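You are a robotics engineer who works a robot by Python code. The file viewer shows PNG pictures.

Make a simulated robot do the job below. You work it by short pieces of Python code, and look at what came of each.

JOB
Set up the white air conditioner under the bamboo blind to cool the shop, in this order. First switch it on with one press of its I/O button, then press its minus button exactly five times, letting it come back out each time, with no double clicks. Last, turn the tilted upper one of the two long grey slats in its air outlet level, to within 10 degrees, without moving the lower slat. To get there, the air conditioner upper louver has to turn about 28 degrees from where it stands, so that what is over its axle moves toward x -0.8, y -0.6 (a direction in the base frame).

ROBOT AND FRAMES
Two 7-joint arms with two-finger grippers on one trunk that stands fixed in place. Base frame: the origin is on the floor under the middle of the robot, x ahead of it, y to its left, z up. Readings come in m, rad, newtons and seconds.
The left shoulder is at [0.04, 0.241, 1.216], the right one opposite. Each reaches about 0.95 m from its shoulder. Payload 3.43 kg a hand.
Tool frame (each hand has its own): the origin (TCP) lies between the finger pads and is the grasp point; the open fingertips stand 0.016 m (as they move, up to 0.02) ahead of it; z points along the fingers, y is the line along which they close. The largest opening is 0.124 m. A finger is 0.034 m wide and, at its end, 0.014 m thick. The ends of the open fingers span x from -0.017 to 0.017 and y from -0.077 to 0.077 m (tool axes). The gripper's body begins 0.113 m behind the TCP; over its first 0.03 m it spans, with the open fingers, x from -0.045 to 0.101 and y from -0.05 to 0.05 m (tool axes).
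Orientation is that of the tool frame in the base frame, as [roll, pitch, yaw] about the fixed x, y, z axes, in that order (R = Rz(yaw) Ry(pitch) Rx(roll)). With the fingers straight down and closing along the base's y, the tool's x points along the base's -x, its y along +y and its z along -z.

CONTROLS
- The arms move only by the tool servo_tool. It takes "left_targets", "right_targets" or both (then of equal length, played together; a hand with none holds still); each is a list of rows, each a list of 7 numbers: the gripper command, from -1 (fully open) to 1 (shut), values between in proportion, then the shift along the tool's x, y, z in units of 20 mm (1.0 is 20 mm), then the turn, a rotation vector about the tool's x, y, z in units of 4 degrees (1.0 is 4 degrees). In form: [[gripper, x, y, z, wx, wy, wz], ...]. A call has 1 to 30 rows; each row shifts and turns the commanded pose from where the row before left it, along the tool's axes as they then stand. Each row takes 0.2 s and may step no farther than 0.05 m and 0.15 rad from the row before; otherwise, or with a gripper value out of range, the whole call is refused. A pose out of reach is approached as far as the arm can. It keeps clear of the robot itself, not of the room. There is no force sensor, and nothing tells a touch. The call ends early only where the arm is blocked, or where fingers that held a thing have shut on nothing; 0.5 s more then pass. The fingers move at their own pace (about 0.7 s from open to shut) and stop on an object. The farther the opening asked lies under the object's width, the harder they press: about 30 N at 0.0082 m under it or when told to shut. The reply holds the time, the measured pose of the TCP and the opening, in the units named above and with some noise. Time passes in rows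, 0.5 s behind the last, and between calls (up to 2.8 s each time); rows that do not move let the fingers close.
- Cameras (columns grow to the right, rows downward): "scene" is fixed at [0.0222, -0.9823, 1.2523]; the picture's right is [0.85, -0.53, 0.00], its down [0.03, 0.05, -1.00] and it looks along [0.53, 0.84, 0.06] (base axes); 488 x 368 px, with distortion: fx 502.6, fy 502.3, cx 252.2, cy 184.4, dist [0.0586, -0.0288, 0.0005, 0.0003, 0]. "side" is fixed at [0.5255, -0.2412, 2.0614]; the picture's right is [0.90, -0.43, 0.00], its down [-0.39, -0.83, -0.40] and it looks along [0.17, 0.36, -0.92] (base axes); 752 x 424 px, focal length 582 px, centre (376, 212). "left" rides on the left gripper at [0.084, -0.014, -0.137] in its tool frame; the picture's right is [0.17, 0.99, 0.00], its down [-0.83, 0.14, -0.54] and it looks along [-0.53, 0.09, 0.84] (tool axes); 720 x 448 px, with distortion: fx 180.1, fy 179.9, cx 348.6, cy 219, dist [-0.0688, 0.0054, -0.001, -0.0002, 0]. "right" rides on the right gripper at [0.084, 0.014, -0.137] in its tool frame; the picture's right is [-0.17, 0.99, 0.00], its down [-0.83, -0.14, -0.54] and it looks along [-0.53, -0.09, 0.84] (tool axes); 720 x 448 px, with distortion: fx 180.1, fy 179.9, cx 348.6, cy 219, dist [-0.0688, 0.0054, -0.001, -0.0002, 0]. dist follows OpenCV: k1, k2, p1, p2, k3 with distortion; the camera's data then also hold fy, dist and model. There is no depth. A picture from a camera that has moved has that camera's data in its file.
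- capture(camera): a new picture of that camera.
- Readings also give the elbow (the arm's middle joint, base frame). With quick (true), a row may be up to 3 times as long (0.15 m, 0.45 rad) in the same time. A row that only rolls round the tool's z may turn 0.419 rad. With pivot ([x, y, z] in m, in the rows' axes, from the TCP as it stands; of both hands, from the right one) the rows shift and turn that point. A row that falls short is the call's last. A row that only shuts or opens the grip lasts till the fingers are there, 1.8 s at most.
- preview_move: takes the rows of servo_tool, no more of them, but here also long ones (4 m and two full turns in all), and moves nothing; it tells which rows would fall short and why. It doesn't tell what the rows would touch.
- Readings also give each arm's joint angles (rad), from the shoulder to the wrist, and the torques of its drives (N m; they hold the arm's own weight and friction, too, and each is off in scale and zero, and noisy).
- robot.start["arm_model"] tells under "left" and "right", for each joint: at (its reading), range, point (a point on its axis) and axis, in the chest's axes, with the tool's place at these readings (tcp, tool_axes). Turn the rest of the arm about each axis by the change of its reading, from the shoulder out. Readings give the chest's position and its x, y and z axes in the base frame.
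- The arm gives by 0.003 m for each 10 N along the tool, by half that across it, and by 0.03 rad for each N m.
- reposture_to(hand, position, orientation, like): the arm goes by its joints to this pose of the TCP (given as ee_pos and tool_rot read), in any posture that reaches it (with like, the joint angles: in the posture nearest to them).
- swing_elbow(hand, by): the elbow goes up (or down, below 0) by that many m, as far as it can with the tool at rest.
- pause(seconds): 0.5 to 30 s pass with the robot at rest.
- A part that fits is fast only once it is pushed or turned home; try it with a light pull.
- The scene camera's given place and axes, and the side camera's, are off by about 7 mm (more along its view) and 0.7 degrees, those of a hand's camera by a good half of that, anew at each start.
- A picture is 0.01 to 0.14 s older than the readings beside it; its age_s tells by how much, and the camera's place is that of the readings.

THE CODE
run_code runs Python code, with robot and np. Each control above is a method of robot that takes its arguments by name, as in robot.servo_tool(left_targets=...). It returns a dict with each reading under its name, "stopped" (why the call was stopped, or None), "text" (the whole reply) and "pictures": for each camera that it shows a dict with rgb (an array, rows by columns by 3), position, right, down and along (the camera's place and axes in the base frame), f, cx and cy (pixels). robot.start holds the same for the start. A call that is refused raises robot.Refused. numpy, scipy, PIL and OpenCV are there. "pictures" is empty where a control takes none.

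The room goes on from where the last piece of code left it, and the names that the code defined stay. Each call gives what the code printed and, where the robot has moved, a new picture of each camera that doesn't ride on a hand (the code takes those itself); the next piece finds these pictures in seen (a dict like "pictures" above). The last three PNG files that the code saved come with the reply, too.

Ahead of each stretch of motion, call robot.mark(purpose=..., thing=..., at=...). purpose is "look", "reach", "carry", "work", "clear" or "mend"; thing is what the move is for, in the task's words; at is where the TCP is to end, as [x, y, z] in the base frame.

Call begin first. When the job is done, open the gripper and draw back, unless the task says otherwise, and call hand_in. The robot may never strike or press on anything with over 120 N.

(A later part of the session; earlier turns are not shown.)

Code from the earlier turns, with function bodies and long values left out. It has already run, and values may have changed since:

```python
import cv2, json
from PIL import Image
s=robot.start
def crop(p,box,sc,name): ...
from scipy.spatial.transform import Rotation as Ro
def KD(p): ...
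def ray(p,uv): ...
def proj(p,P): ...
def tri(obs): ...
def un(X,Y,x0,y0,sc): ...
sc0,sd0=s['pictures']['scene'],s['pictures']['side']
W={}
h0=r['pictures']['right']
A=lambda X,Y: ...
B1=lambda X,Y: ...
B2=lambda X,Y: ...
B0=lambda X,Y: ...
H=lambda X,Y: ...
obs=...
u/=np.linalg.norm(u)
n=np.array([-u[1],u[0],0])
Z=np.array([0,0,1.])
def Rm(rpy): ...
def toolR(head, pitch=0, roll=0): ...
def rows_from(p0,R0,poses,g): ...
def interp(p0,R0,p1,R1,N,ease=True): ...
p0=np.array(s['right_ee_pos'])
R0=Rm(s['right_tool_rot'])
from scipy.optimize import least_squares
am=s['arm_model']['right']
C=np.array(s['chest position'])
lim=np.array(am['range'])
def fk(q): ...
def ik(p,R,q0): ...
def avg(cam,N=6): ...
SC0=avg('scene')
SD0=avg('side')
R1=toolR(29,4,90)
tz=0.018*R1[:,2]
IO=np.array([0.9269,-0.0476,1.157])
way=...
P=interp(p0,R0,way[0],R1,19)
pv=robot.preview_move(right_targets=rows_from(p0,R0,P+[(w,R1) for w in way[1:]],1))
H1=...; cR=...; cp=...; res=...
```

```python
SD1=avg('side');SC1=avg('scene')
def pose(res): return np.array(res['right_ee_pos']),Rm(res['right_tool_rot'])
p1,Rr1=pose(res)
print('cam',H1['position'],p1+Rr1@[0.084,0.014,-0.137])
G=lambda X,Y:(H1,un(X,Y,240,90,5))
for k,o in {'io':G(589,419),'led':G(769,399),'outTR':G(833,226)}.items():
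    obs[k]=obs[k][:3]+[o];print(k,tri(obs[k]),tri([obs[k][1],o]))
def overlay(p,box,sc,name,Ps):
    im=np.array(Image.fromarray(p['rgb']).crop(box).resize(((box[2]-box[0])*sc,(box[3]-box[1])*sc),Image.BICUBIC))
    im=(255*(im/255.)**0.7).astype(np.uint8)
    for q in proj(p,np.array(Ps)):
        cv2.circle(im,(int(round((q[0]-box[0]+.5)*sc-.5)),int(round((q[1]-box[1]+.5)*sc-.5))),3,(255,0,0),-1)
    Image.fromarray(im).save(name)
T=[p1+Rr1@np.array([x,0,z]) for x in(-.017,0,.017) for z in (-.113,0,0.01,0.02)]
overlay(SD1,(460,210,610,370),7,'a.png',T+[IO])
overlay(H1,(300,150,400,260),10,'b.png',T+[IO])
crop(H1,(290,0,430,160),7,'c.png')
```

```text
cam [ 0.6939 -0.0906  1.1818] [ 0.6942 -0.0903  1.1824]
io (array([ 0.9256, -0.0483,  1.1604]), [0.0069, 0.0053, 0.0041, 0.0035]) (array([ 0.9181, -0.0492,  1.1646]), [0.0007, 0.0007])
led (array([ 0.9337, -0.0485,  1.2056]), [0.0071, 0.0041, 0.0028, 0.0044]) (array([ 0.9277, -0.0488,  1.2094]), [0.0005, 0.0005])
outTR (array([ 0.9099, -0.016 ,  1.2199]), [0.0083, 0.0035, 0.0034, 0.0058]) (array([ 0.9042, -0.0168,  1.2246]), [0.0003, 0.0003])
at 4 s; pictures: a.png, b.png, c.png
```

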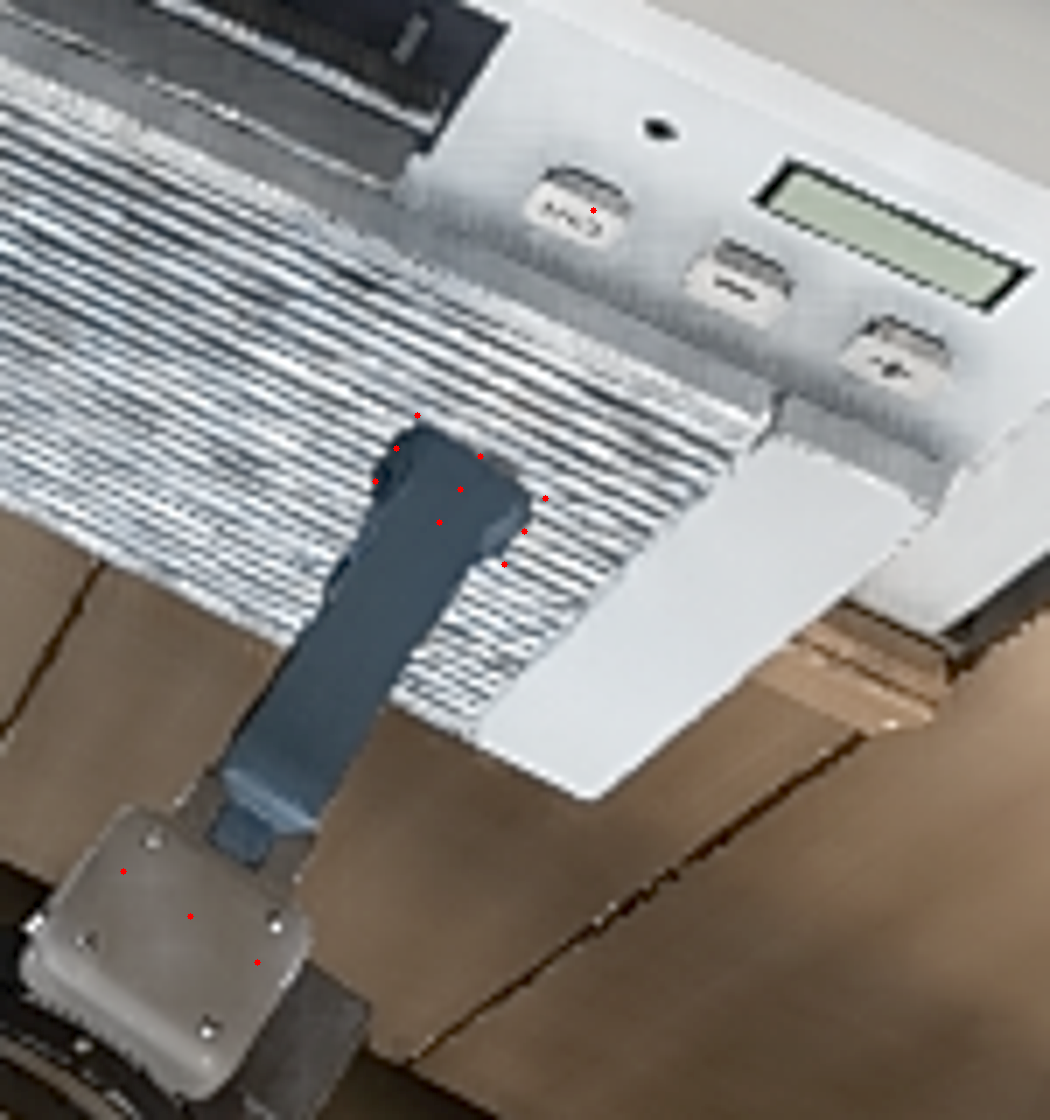

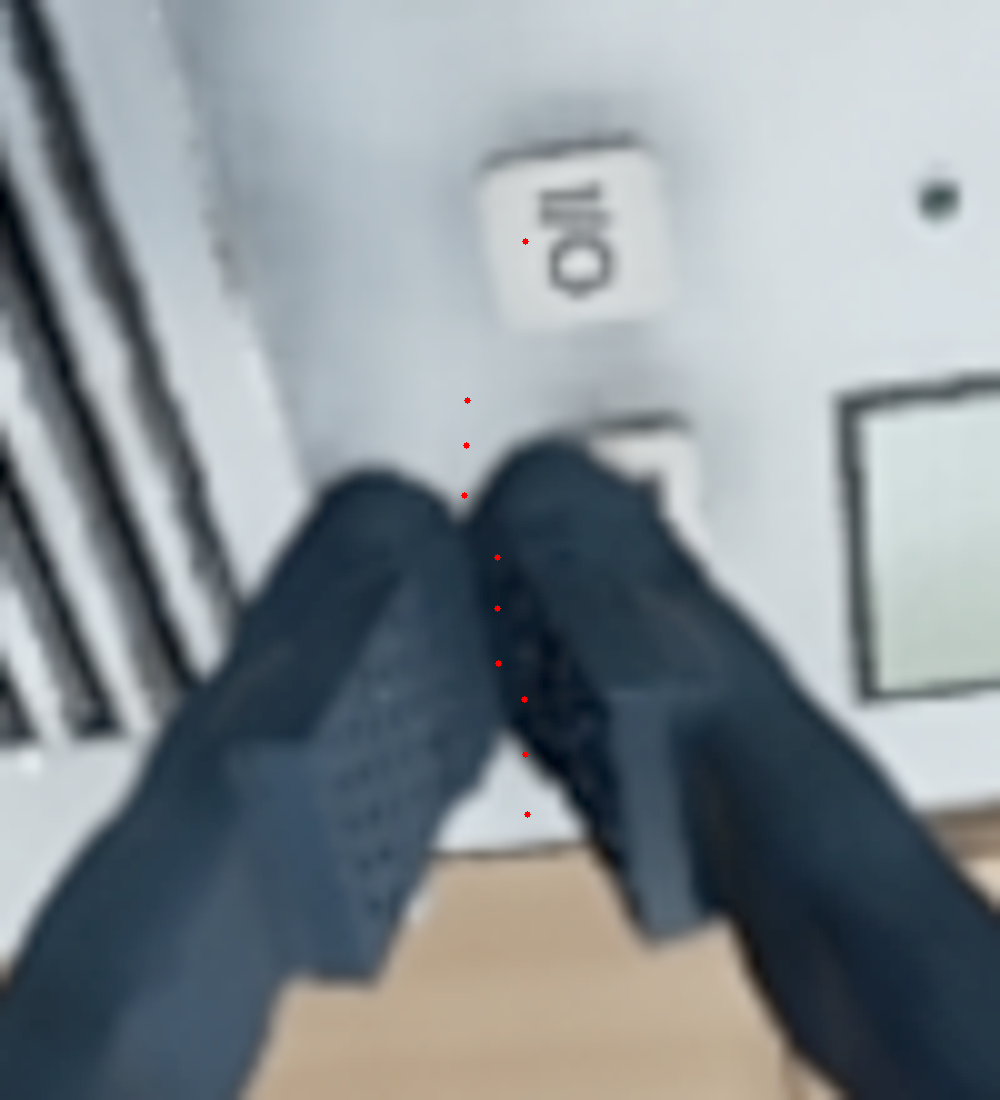

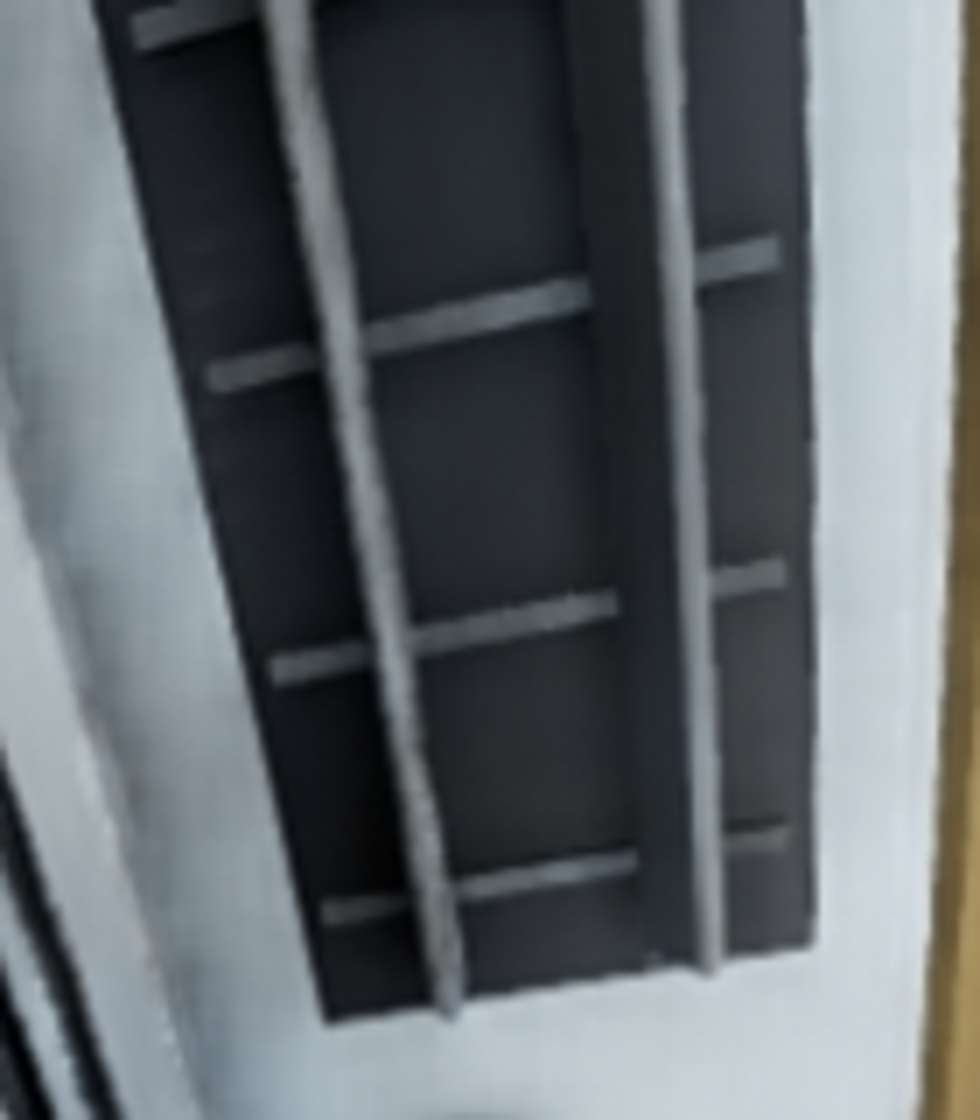

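```python
IO=np.array([0.9181,-0.0492,1.1646]);tz=0.016*R1[:,2]
def loc(P): 
    d=np.asarray(P)-IO; return np.array([d@u,d@n,d@Z])*1000
def at(a,b,c): return IO+(a*u+b*n+c*Z)/1000
def go(poses,g=1):
    global cp,cR,res
    res=robot.servo_tool(right_targets=rows_from(cp,cR,poses,g));cp,cR=poses[-1]
    p,R=pose(res)
    print('t',res['time_s'],'stopped',res['stopped'],'tip cmd',loc(cp+0.016*cR[:,2]).round(1),'meas',loc(p+0.016*R[:,2]).round(1),'open',res['right_opening']);print(' q',res['right_joint angles'],'tau',res['right_joint torques'])
    if 'short' in res['text']: print(res['text'])
tgt=at(0,-13,-1)-tz
robot.mark(purpose='reach',thing='I/O button',at=list(map(float,tgt)))
go(interp(cp,cR,tgt,R1,4))
H2=avg('right');SD2=avg('side');p2,Rr2=pose(res)
T=[p2+Rr2@np.array([x,0,z]) for x in(-.017,0,.017) for z in (0,0.016)]
overlay(SD2,(490,200,610,300),9,'a.png',T+[IO])
overlay(H2,(290,130,440,260),8,'b.png',[IO])
Image.fromarray(H2['rgb']).save('c.png')
```

```text
t 5.6 stopped None tip cmd [  0. -13.  -1.] meas [ -0.8 -13.9  -0.6] open 0.0
 q [1.286, 0.328, -1.049, 1.009, -2.325, 0.319, -1.442] tau [33.31, -0.73, 6.98, 4.46, -0.01, -0.92, 0.01]
at 6 s; pictures: scene, side, a.png, b.png, c.png
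```

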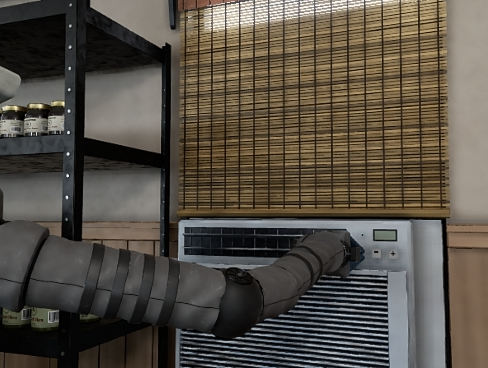

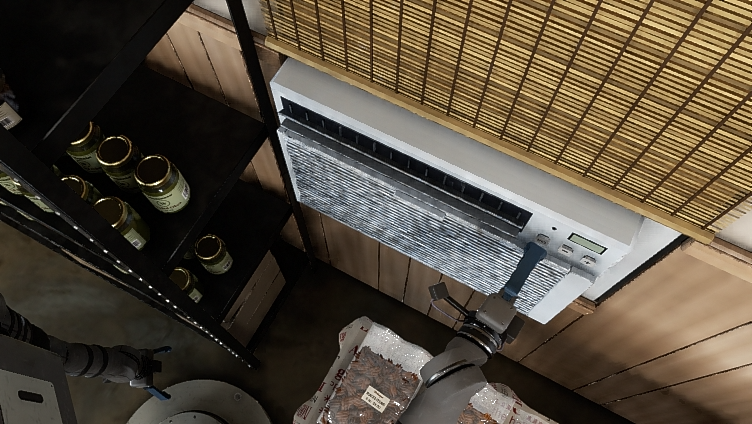

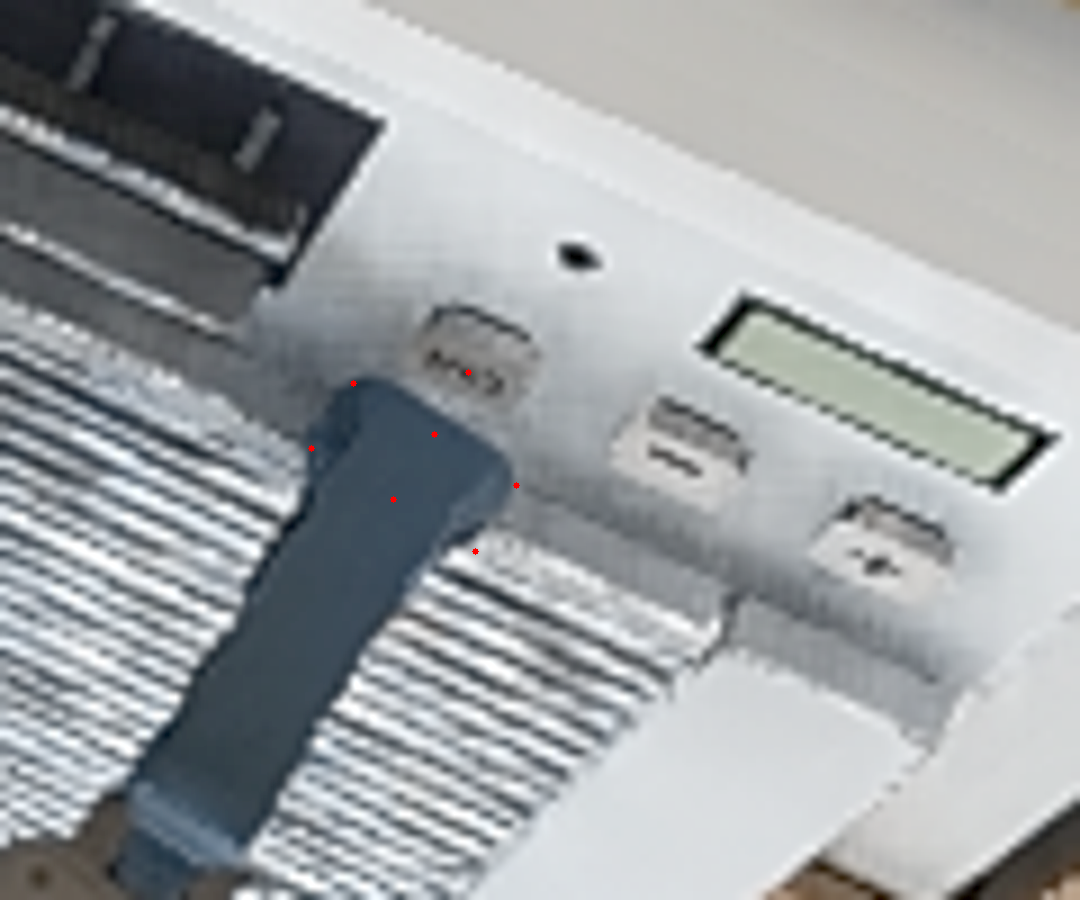

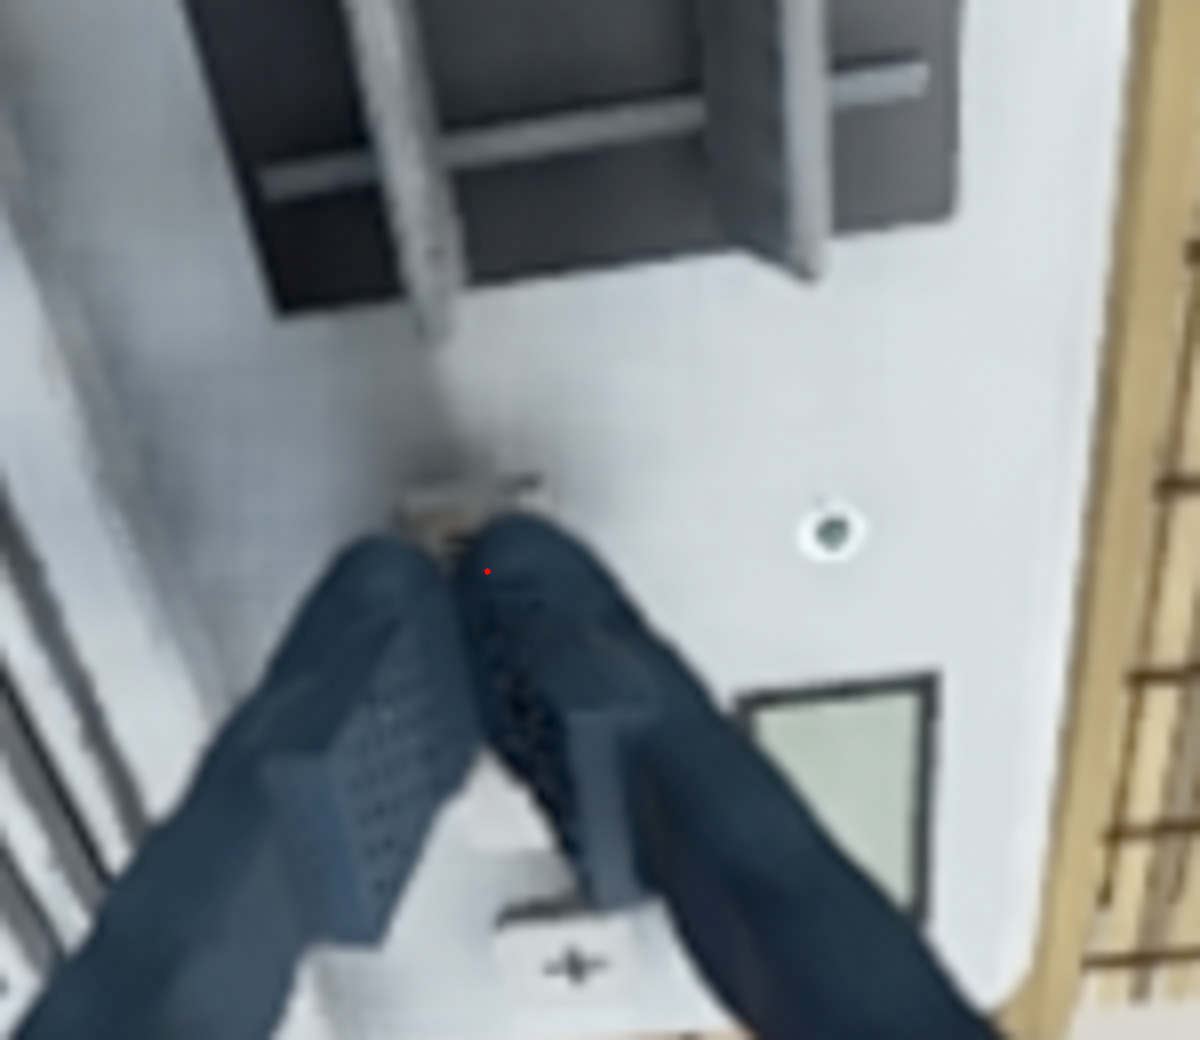

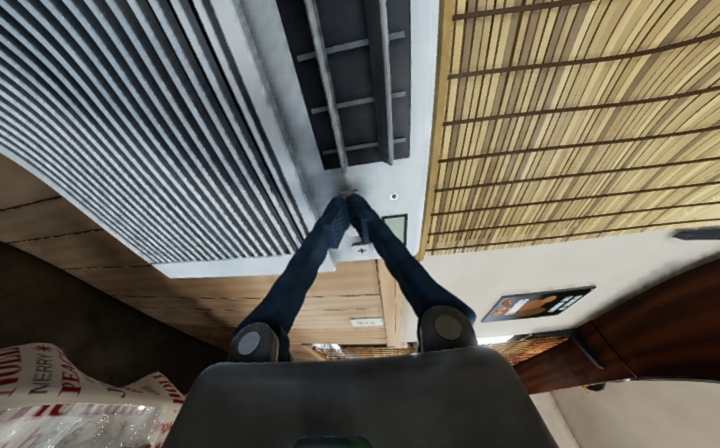

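```python
G2=lambda X,Y:(H2,un(X,Y,290,130,8))
for k,o in {'led':[G(769,399),G2(832,532),B0(445,290)],'outTR':[G(833,226),G2(956,215),B0(319,202)],'outBR':[G(483,282),G2(276,320)],'dispTL':[G(829,484),G2(942,670),B0(556,314)],'plus':[G2(574,966),B0(645,494)]}.items():
    P,e=tri(o[:2]);Q,f=tri(o[-2:]);print(k,loc(P),e,loc(Q),f)
```

```text
led [ 6.4137  9.029  44.7824] [0.0001, 0.0001] [ 5.2748  8.0587 44.6094] [0.0004, 0.0004]
outTR [-30.8956  18.0619  61.7717] [0.0003, 0.0003] [-34.7469   8.539   59.4002] [0.0002, 0.0002]
outBR [-33.3727  10.0355 -20.5751] [0.0002, 0.0002] [-33.3727  10.0355 -20.5751] [0.0002, 0.0002]
dispTL [37.5113 15.4804 61.2868] [0.0002, 0.0002] [31.1591  7.9565 59.4096] [0.0, 0.0]
plus [78.7168  0.0468  0.9254] [0.0005, 0.0005] [78.7168  0.0468  0.9254] [0.0005, 0.0005]
at 6 s; pictures: none, as the robot has not moved
```

```python
robot.mark(purpose='work',thing='I/O button',at=list(map(float,at(1,4.5,-1)-tz)))
go([(at(1,b,-1)-tz,R1) for b in (-7,-2,2,4.5)])
H3=avg('right',2);SD3=avg('side',2)
crop(SD3,(490,200,610,300),9,'a.png');crop(H3,(290,130,440,260),8,'b.png')
```

```text
t 6.9 stopped None tip cmd [ 1.   4.5 -1. ] meas [ 0.3  2.  -0.6] open 0.0
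 q [1.337, 0.283, -1.119, 0.895, -2.166, 0.253, -1.522] tau [31.6, -1.48, 6.82, 3.97, -0.06, -0.71, 0.0]
at 7 s; pictures: scene, side, a.png, b.png
```

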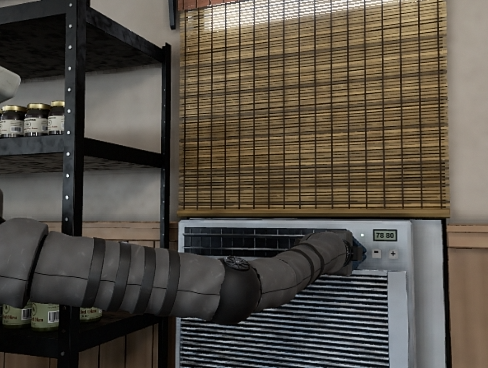

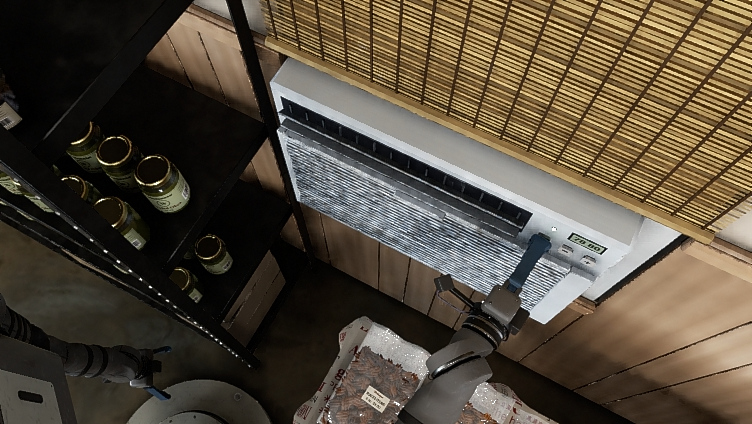

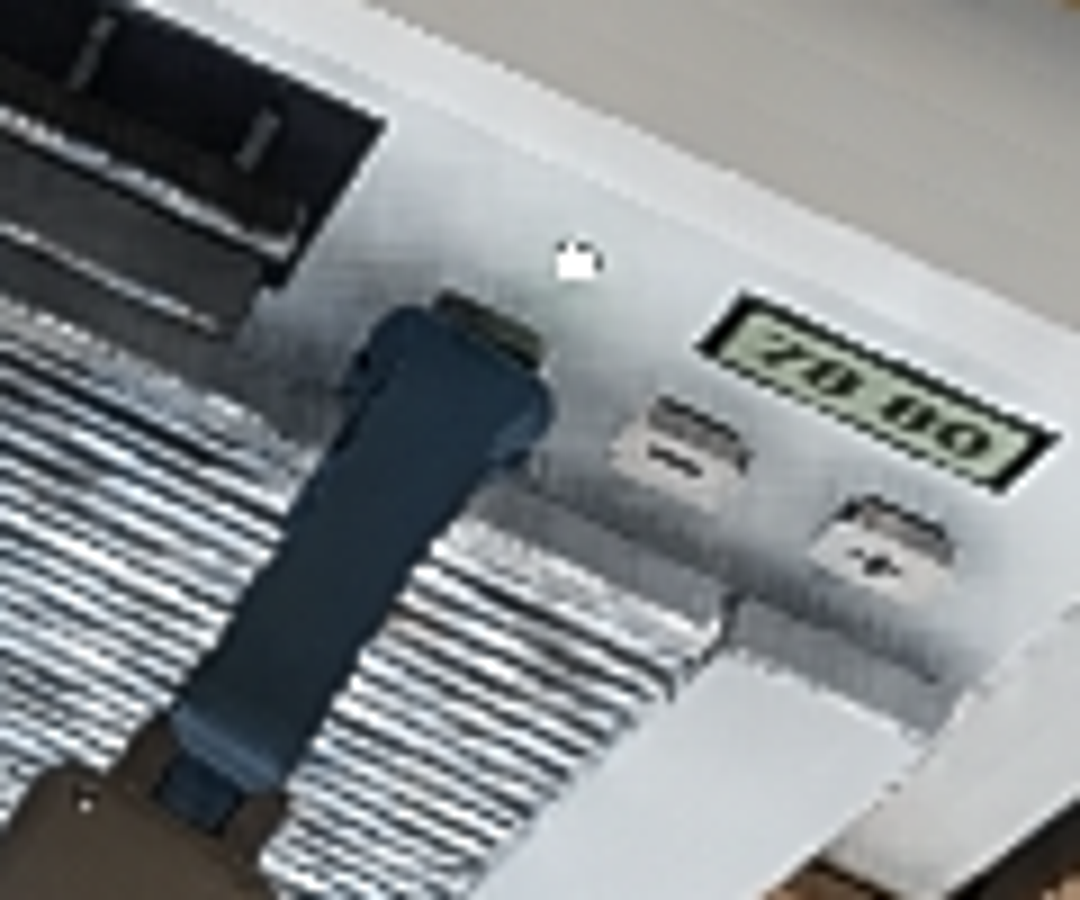

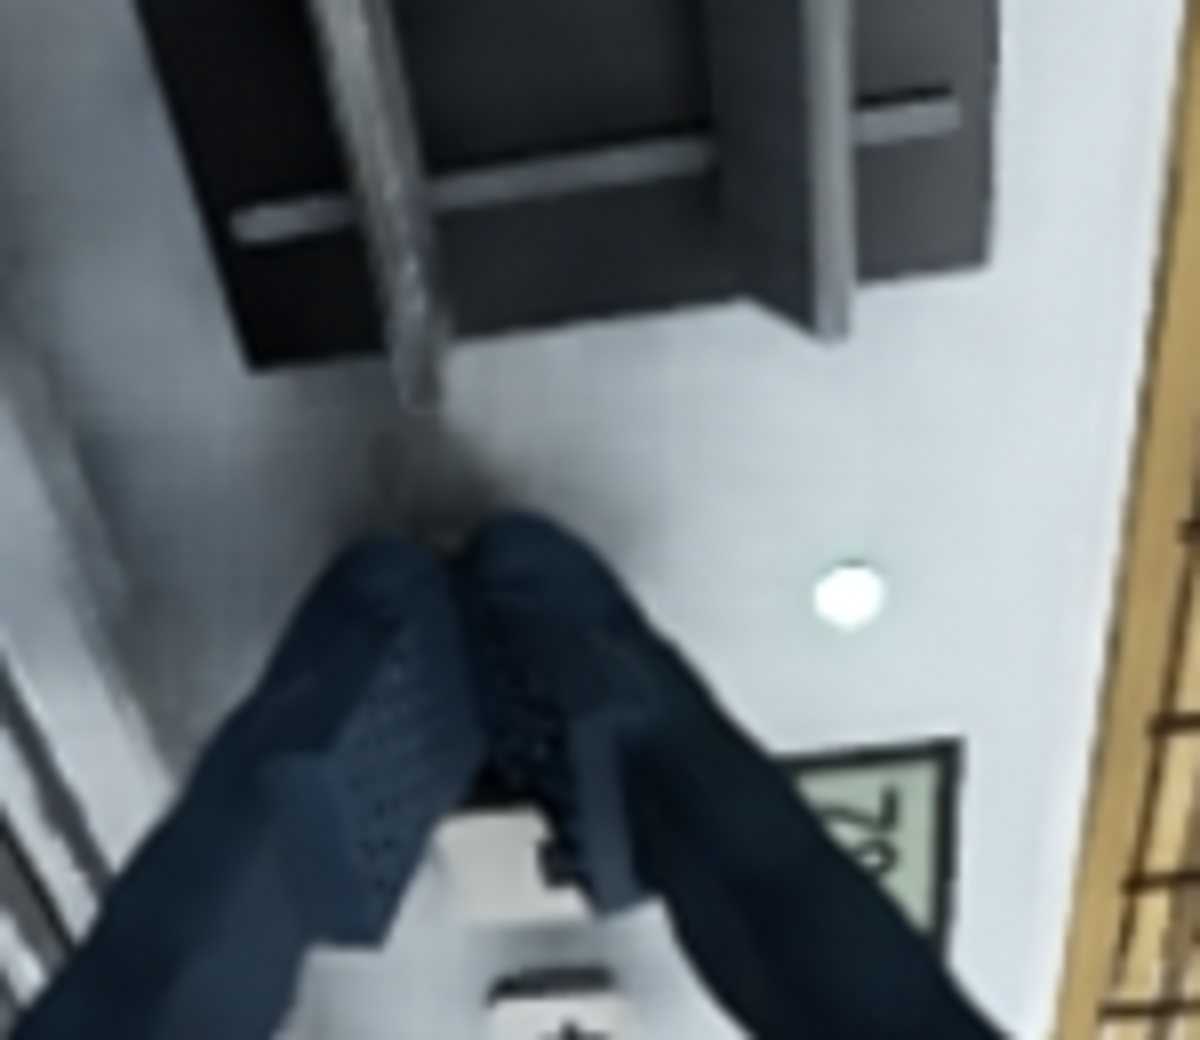

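```python
L=lambda a,b,c=-1:(at(a,b,c)-tz,R1)
path=[L(1,-5),L(6,-14),L(20,-17),L(35,-15),L(40.5,-11)]
press=[L(40.5,b) for b in (-4,1.5,4.7,4.7,-3,-10)]
pv=robot.preview_move(right_targets=rows_from(cp,cR,path+press,1));print(pv['text'])
robot.mark(purpose='reach',thing='minus button',at=list(map(float,path[-1][0])))
go(path)
robot.mark(purpose='work',thing='minus button',at=list(map(float,press[2][0])))
go(press)
def disp(name):
    a=avg('side',4);b=avg('scene',4);c=avg('right',4)
    ims=[Image.fromarray(a['rgb']).crop((520,215,620,285)).resize((600,420),Image.BICUBIC),Image.fromarray(b['rgb']).crop((355,222,405,264)).resize((500,420),Image.BICUBIC),Image.fromarray(c['rgb']).crop((330,150,435,255)).rotate(90).resize((420,420),Image.BICUBIC)]
    Image.fromarray(np.hstack([np.array(i) for i in ims])).save(name);return a,b,c
D1=disp('a.png')
```

```text
every row is in reach
t 8.5 stopped None tip cmd [ 40.5 -11.   -1. ] meas [ 40.6 -11.7  -2. ] open 0.0
 q [1.396, 0.33, -1.244, 0.822, -1.583, 0.185, -1.955] tau [35.13, -0.77, 6.95, 3.06, 0.09, -0.86, -0.01]
t 10.3 stopped None tip cmd [ 40.5 -10.   -1. ] meas [ 39.5 -10.9  -2.1] open 0.0
 q [1.396, 0.326, -1.243, 0.815, -1.569, 0.185, -1.97] tau [34.7, -0.56, 6.82, 3.17, 0.13, -0.86, 0.05]
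at 10 s; pictures: scene, side, a.png
```

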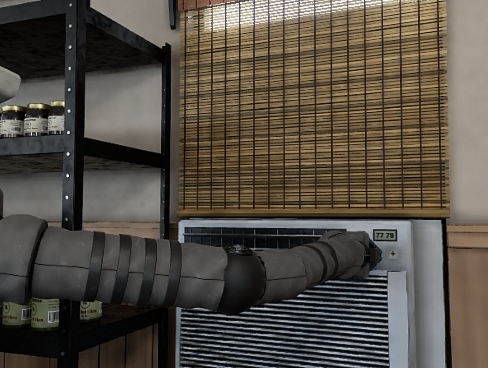

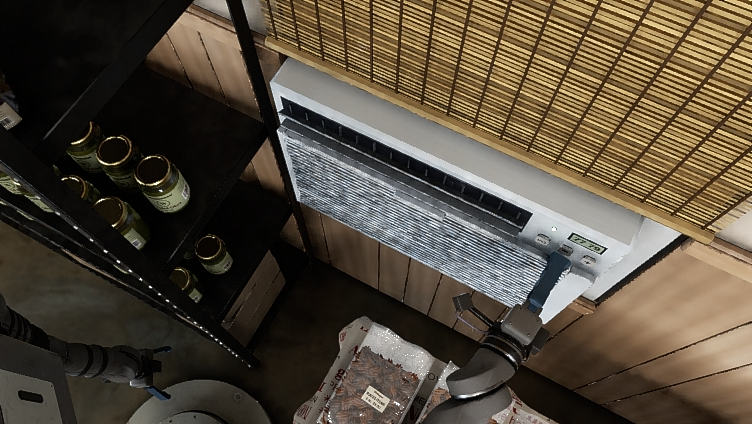

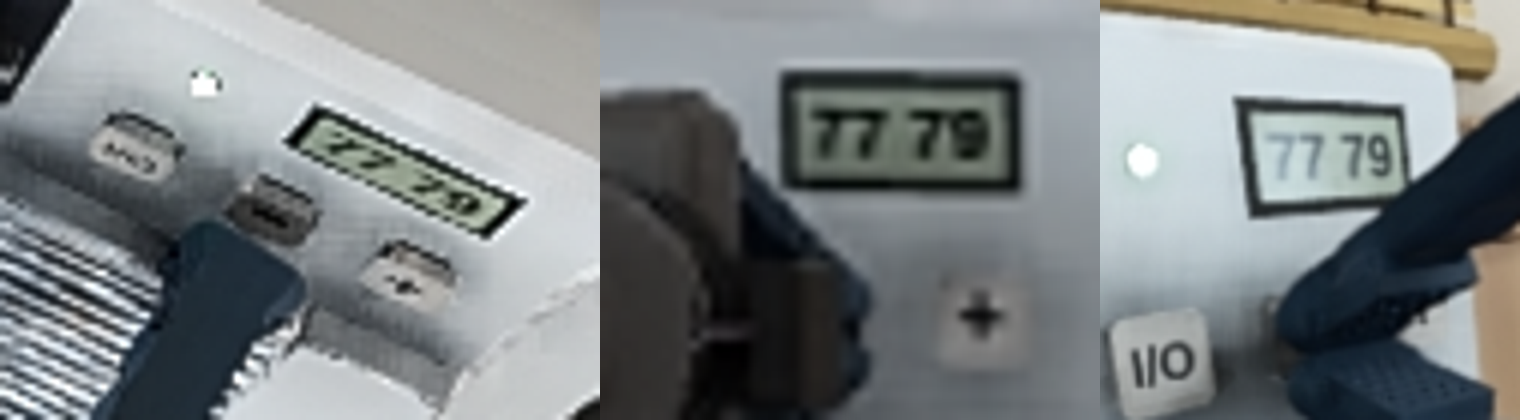

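```python
robot.mark(purpose='work',thing='minus button',at=list(map(float,press[2][0])))
go(press);D2=disp('a.png')
go(press);D3=disp('b.png')
```

```text
t 12.0 stopped None tip cmd [ 40.5 -10.   -1. ] meas [39.9 -9.7 -0.7] open 0.0
 q [1.4, 0.326, -1.248, 0.815, -1.566, 0.183, -1.969] tau [34.72, -0.26, 6.51, 3.06, 0.06, -0.83, 0.0]
t 13.9 stopped None tip cmd [ 40.5 -10.   -1. ] meas [ 40. -10.  -1.] open 0.0
 q [1.4, 0.328, -1.251, 0.815, -1.56, 0.182, -1.97] tau [34.63, -0.82, 6.7, 3.35, 0.06, -1.07, -0.03]
at 14 s; pictures: scene, side, a.png, b.png
```

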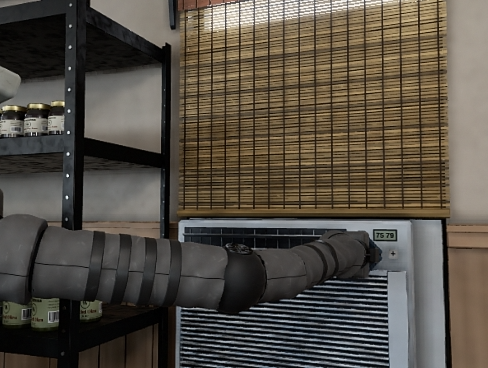

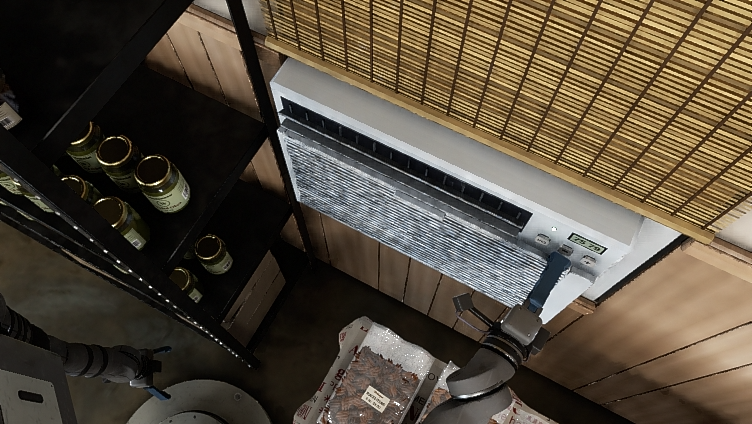

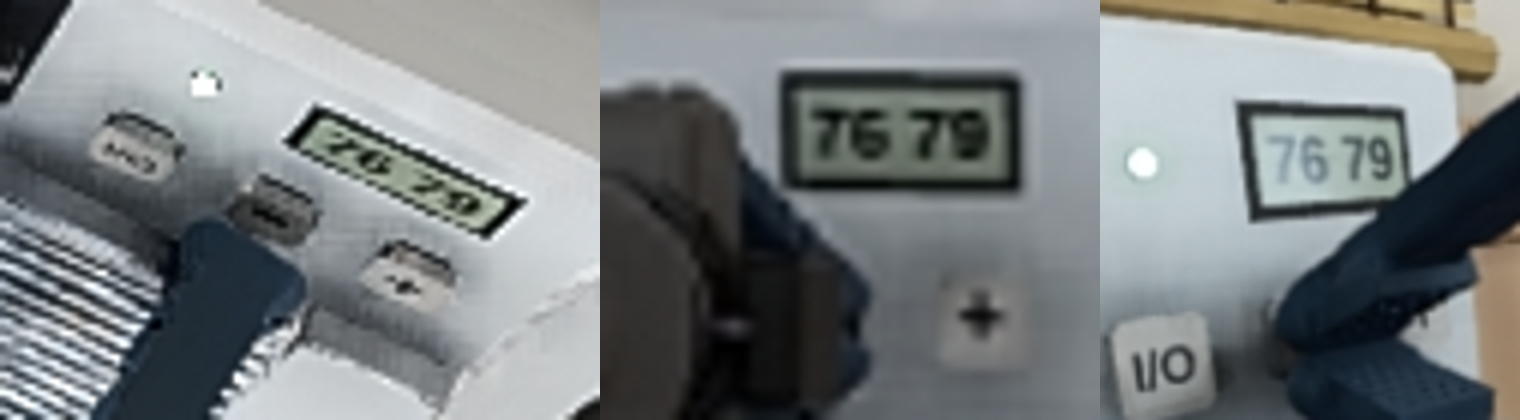

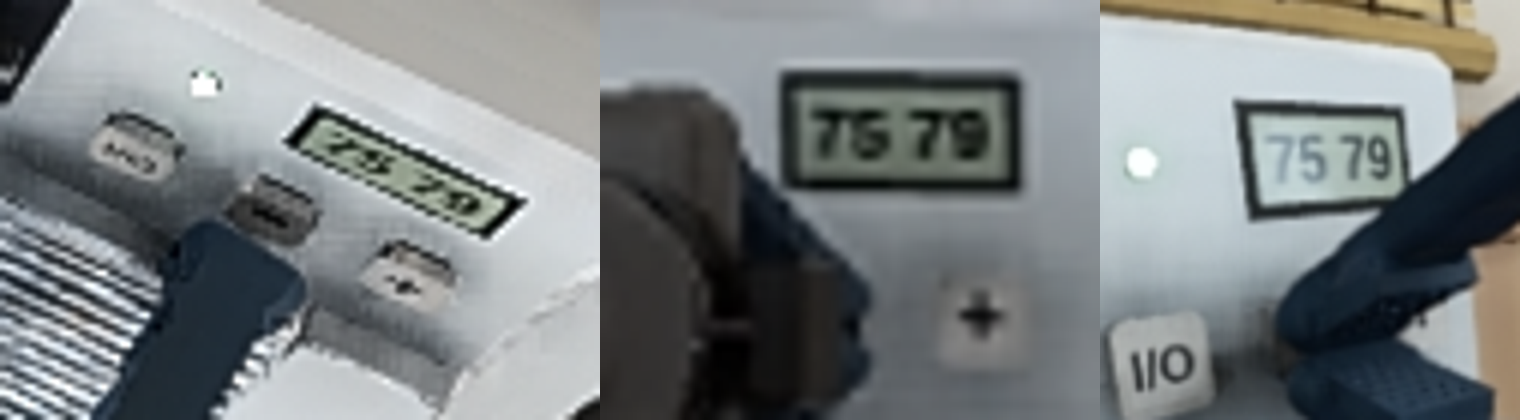

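```python
robot.mark(purpose='work',thing='minus button',at=list(map(float,press[2][0])))
go(press);D4=disp('a.png')
go(press);D5=disp('b.png')
```

```text
t 15.7 stopped None tip cmd [ 40.5 -10.   -1. ] meas [39.6 -9.3 -0.8] open 0.0
 q [1.401, 0.325, -1.253, 0.812, -1.552, 0.182, -1.976] tau [35.04, -0.24, 6.9, 2.97, 0.07, -0.85, 0.02]
t 17.3 stopped None tip cmd [ 40.5 -10.   -1. ] meas [39.6 -9.3 -1.9] open 0.0
 q [1.401, 0.325, -1.255, 0.81, -1.545, 0.18, -1.983] tau [34.66, -0.42, 6.5, 2.99, 0.13, -0.76, 0.01]
at 17 s; pictures: scene, side, a.png, b.png
```

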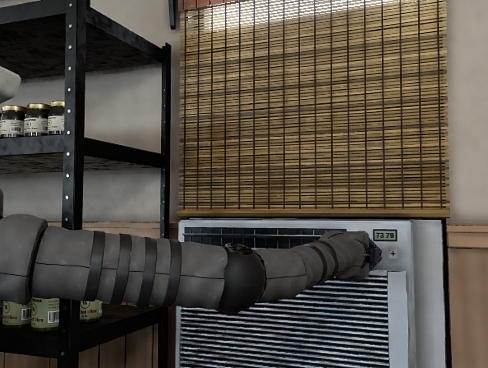

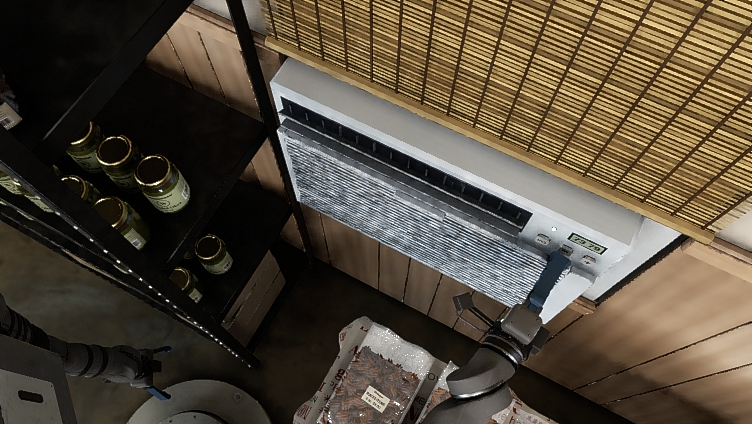

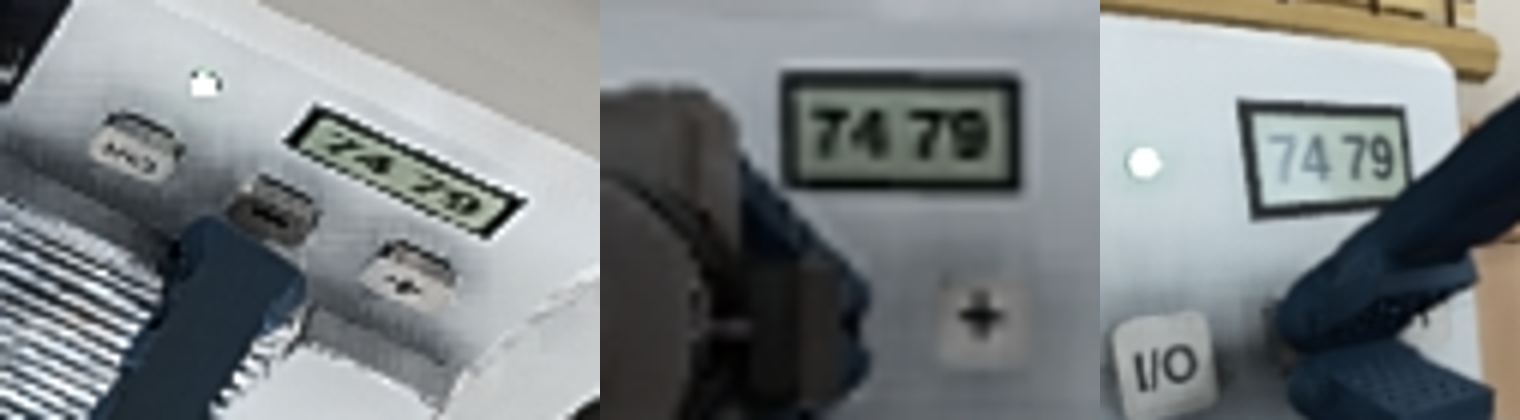

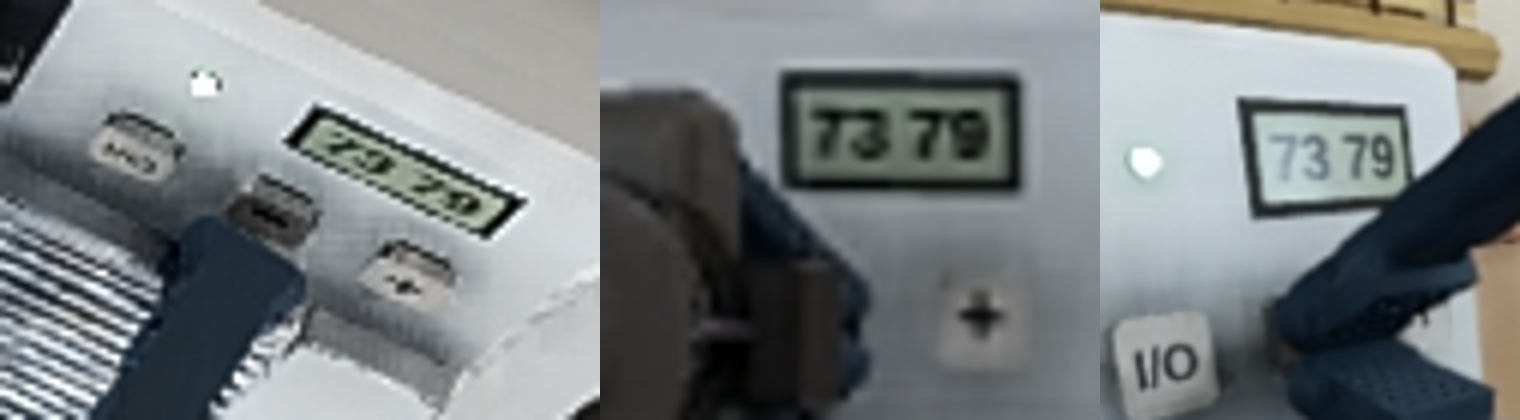

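```python
H4=avg('right',8)
def rect(p,ur,zr,nn=8.5,sc=8,gam=0.6):
    U,Zz=np.meshgrid(np.arange(ur[0],ur[1],1/sc),np.arange(zr[1],zr[0],-1/sc))
    P=IO+(U.reshape(-1,1)*u+nn*n+Zz.reshape(-1,1)*Z)/1000
    K,D=KD(p);d=P-p['position'];x=d@p['right']/(d@p['along']);y=d@p['down']/(d@p['along']);r2=x*x+y*y
    k=1+D[0]*r2+D[1]*r2*r2;xd=x*k+2*D[2]*x*y+D[3]*(r2+2*x*x);yd=y*k+D[2]*(r2+2*y*y)+2*D[3]*x*y
    im=cv2.remap(p['rgb'],(xd*K[0,0]+K[0,2]).reshape(U.shape).astype('f4'),(yd*K[1,1]+K[1,2]).reshape(U.shape).astype('f4'),cv2.INTER_CUBIC)
    im=(255*(im/255.)**gam).astype(np.uint8)
    for z in range(int(np.ceil(zr[0]/10)*10),zr[1],10):
        y=int((zr[1]-z)*sc);cv2.line(im,(0,y),(14,y),(255,0,0),1);cv2.putText(im,str(z),(16,y+4),0,0.45,(255,0,0),1)
    return im
for k,p in dict(H1=H1,H2=H2,H3=H3,H4=H4,SD0=SD0).items(): print(k,loc(p['position']))
Image.fromarray(np.hstack([rect(p,(-75,-25),(-30,70)) for p in (H1,H2,H3,H4)])).save('a.png')
Image.fromarray(np.hstack([rect(SD2,(-120,-20),(-70,70),sc=6),rect(SD0,(-550,-440),(-70,70),sc=6)])).save('b.png')
G3=lambda X,Y:(H3,un(X,Y,290,130,8));S9=lambda X,Y:(SD2,un(X,Y,490,200,9))
for k,o in {'upR':[G3(831,341),G2(814,280),S9(291,253)],'loR':[G3(422,406),G2(433,343),S9(232,335)]}.items():
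    P,e=tri(o);print(k,loc(P),e)
```

```text
H1 [ -99.7385 -205.0167   17.2   ]
H2 [-103.8297 -151.9281   24.4   ]
H3 [-103.1125 -136.8018   23.8   ]
H4 [ -61.9571 -148.388    23.3   ]
SD0 [ -78.4715 -429.9314  896.8   ]
upR [-39.4657 -12.9522  40.4188] [0.0004, 0.0004, 0.0001]
loR [-40.006  -14.9478   1.847 ] [0.0004, 0.0007, 0.001]
at 17 s; pictures: a.png, b.png
```

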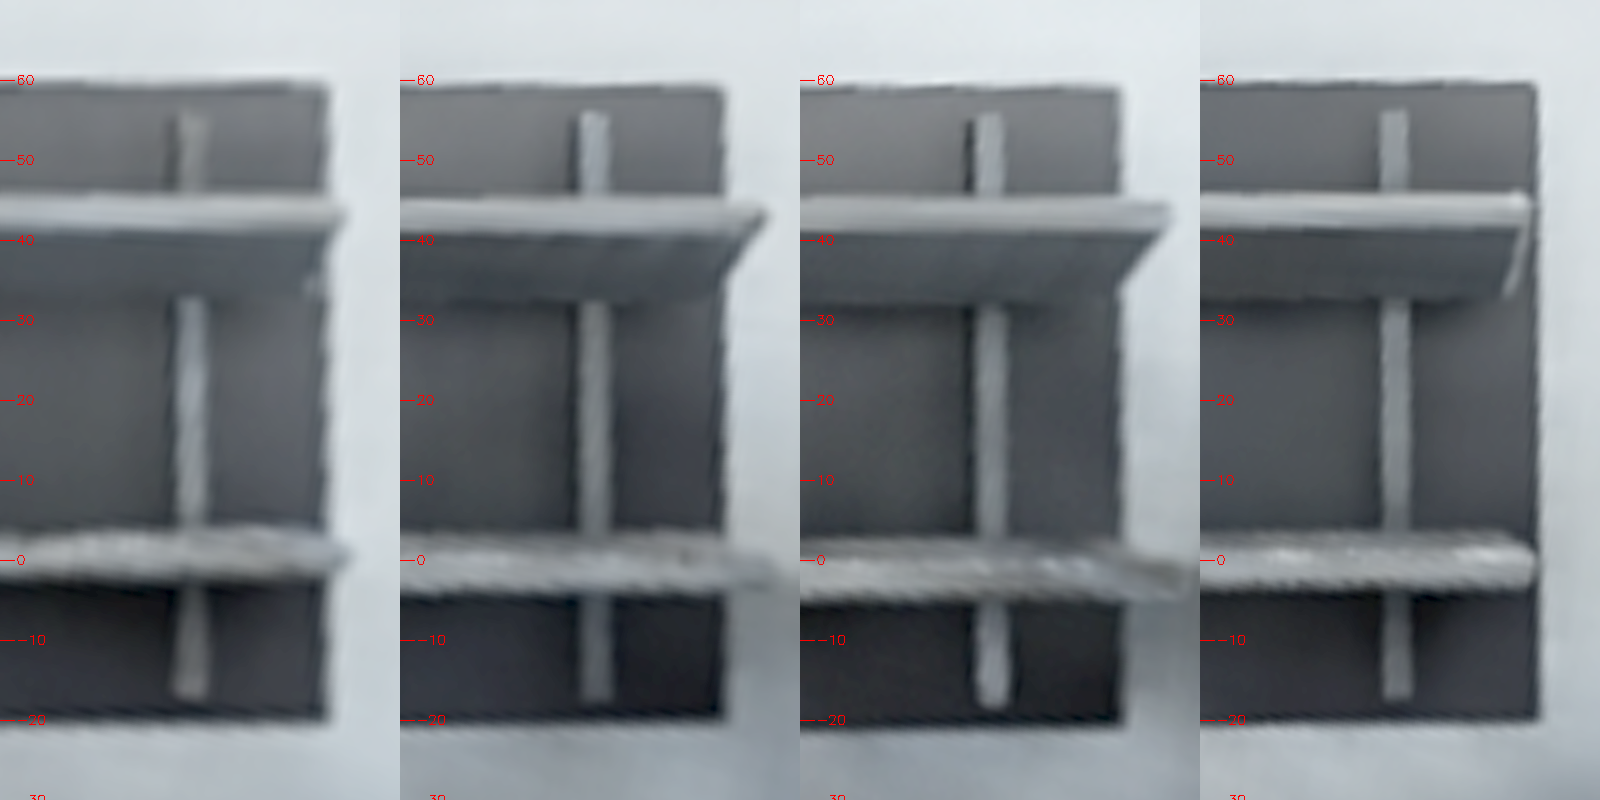

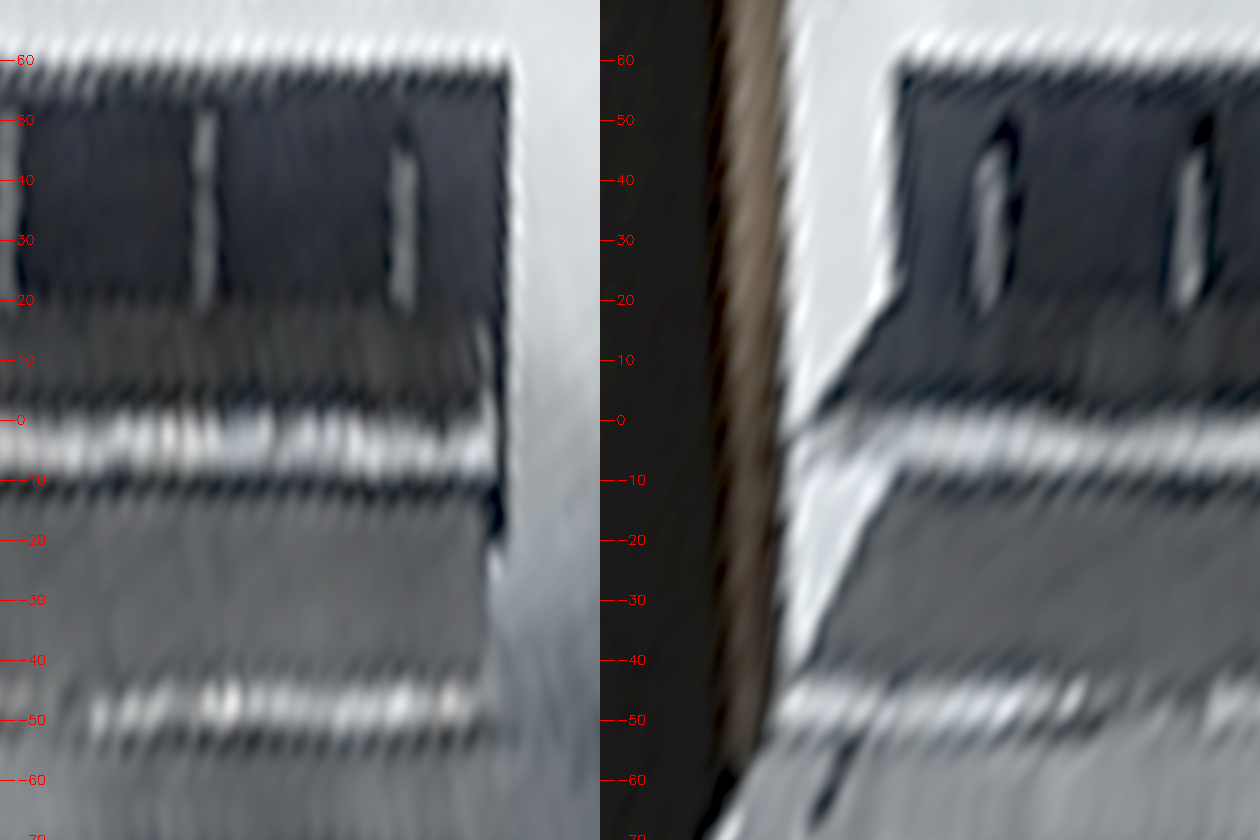

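```python
def toolrect(p,pp,RR,x,sc=10):
    Zt,Yt=np.meshgrid(np.arange(-80,25,1/sc),np.arange(45,-45,-1/sc))
    P=pp+np.stack([np.full(Zt.size,x),Yt.ravel(),Zt.ravel()],1)@RR.T/1000
    q=proj(p,P).astype('f4');im=cv2.remap(p['rgb'],q[:,0].reshape(Zt.shape),q[:,1].reshape(Zt.shape),cv2.INTER_CUBIC)
    im=(255*(im/255.)**0.6).astype(np.uint8)
    for z in range(-80,25,10): cv2.line(im,((z+80)*sc,0),((z+80)*sc,im.shape[0]),(255,80,80),1);cv2.putText(im,str(z),((z+80)*sc+2,12),0,0.45,(255,0,0),1)
    for y in range(-40,45,10): cv2.line(im,(0,(45-y)*sc),(im.shape[1],(45-y)*sc),(255,80,80),1);cv2.putText(im,str(y),(2,(45-y)*sc-2),0,0.45,(255,0,0),1)
    return im
Image.fromarray(toolrect(H1,p1,Rr1,10)).save('a.png')
Image.fromarray(toolrect(H1,p1,Rr1,16)).save('b.png')
overlay(SC0,(105,110,175,175),14,'c.png',[p0+R0@np.array([x,y,0.016]) for x in (-.017,.017) for y in (-.077,-.062,.062,.077)])
```

```text
at 17 s; pictures: a.png, b.png, c.png
```

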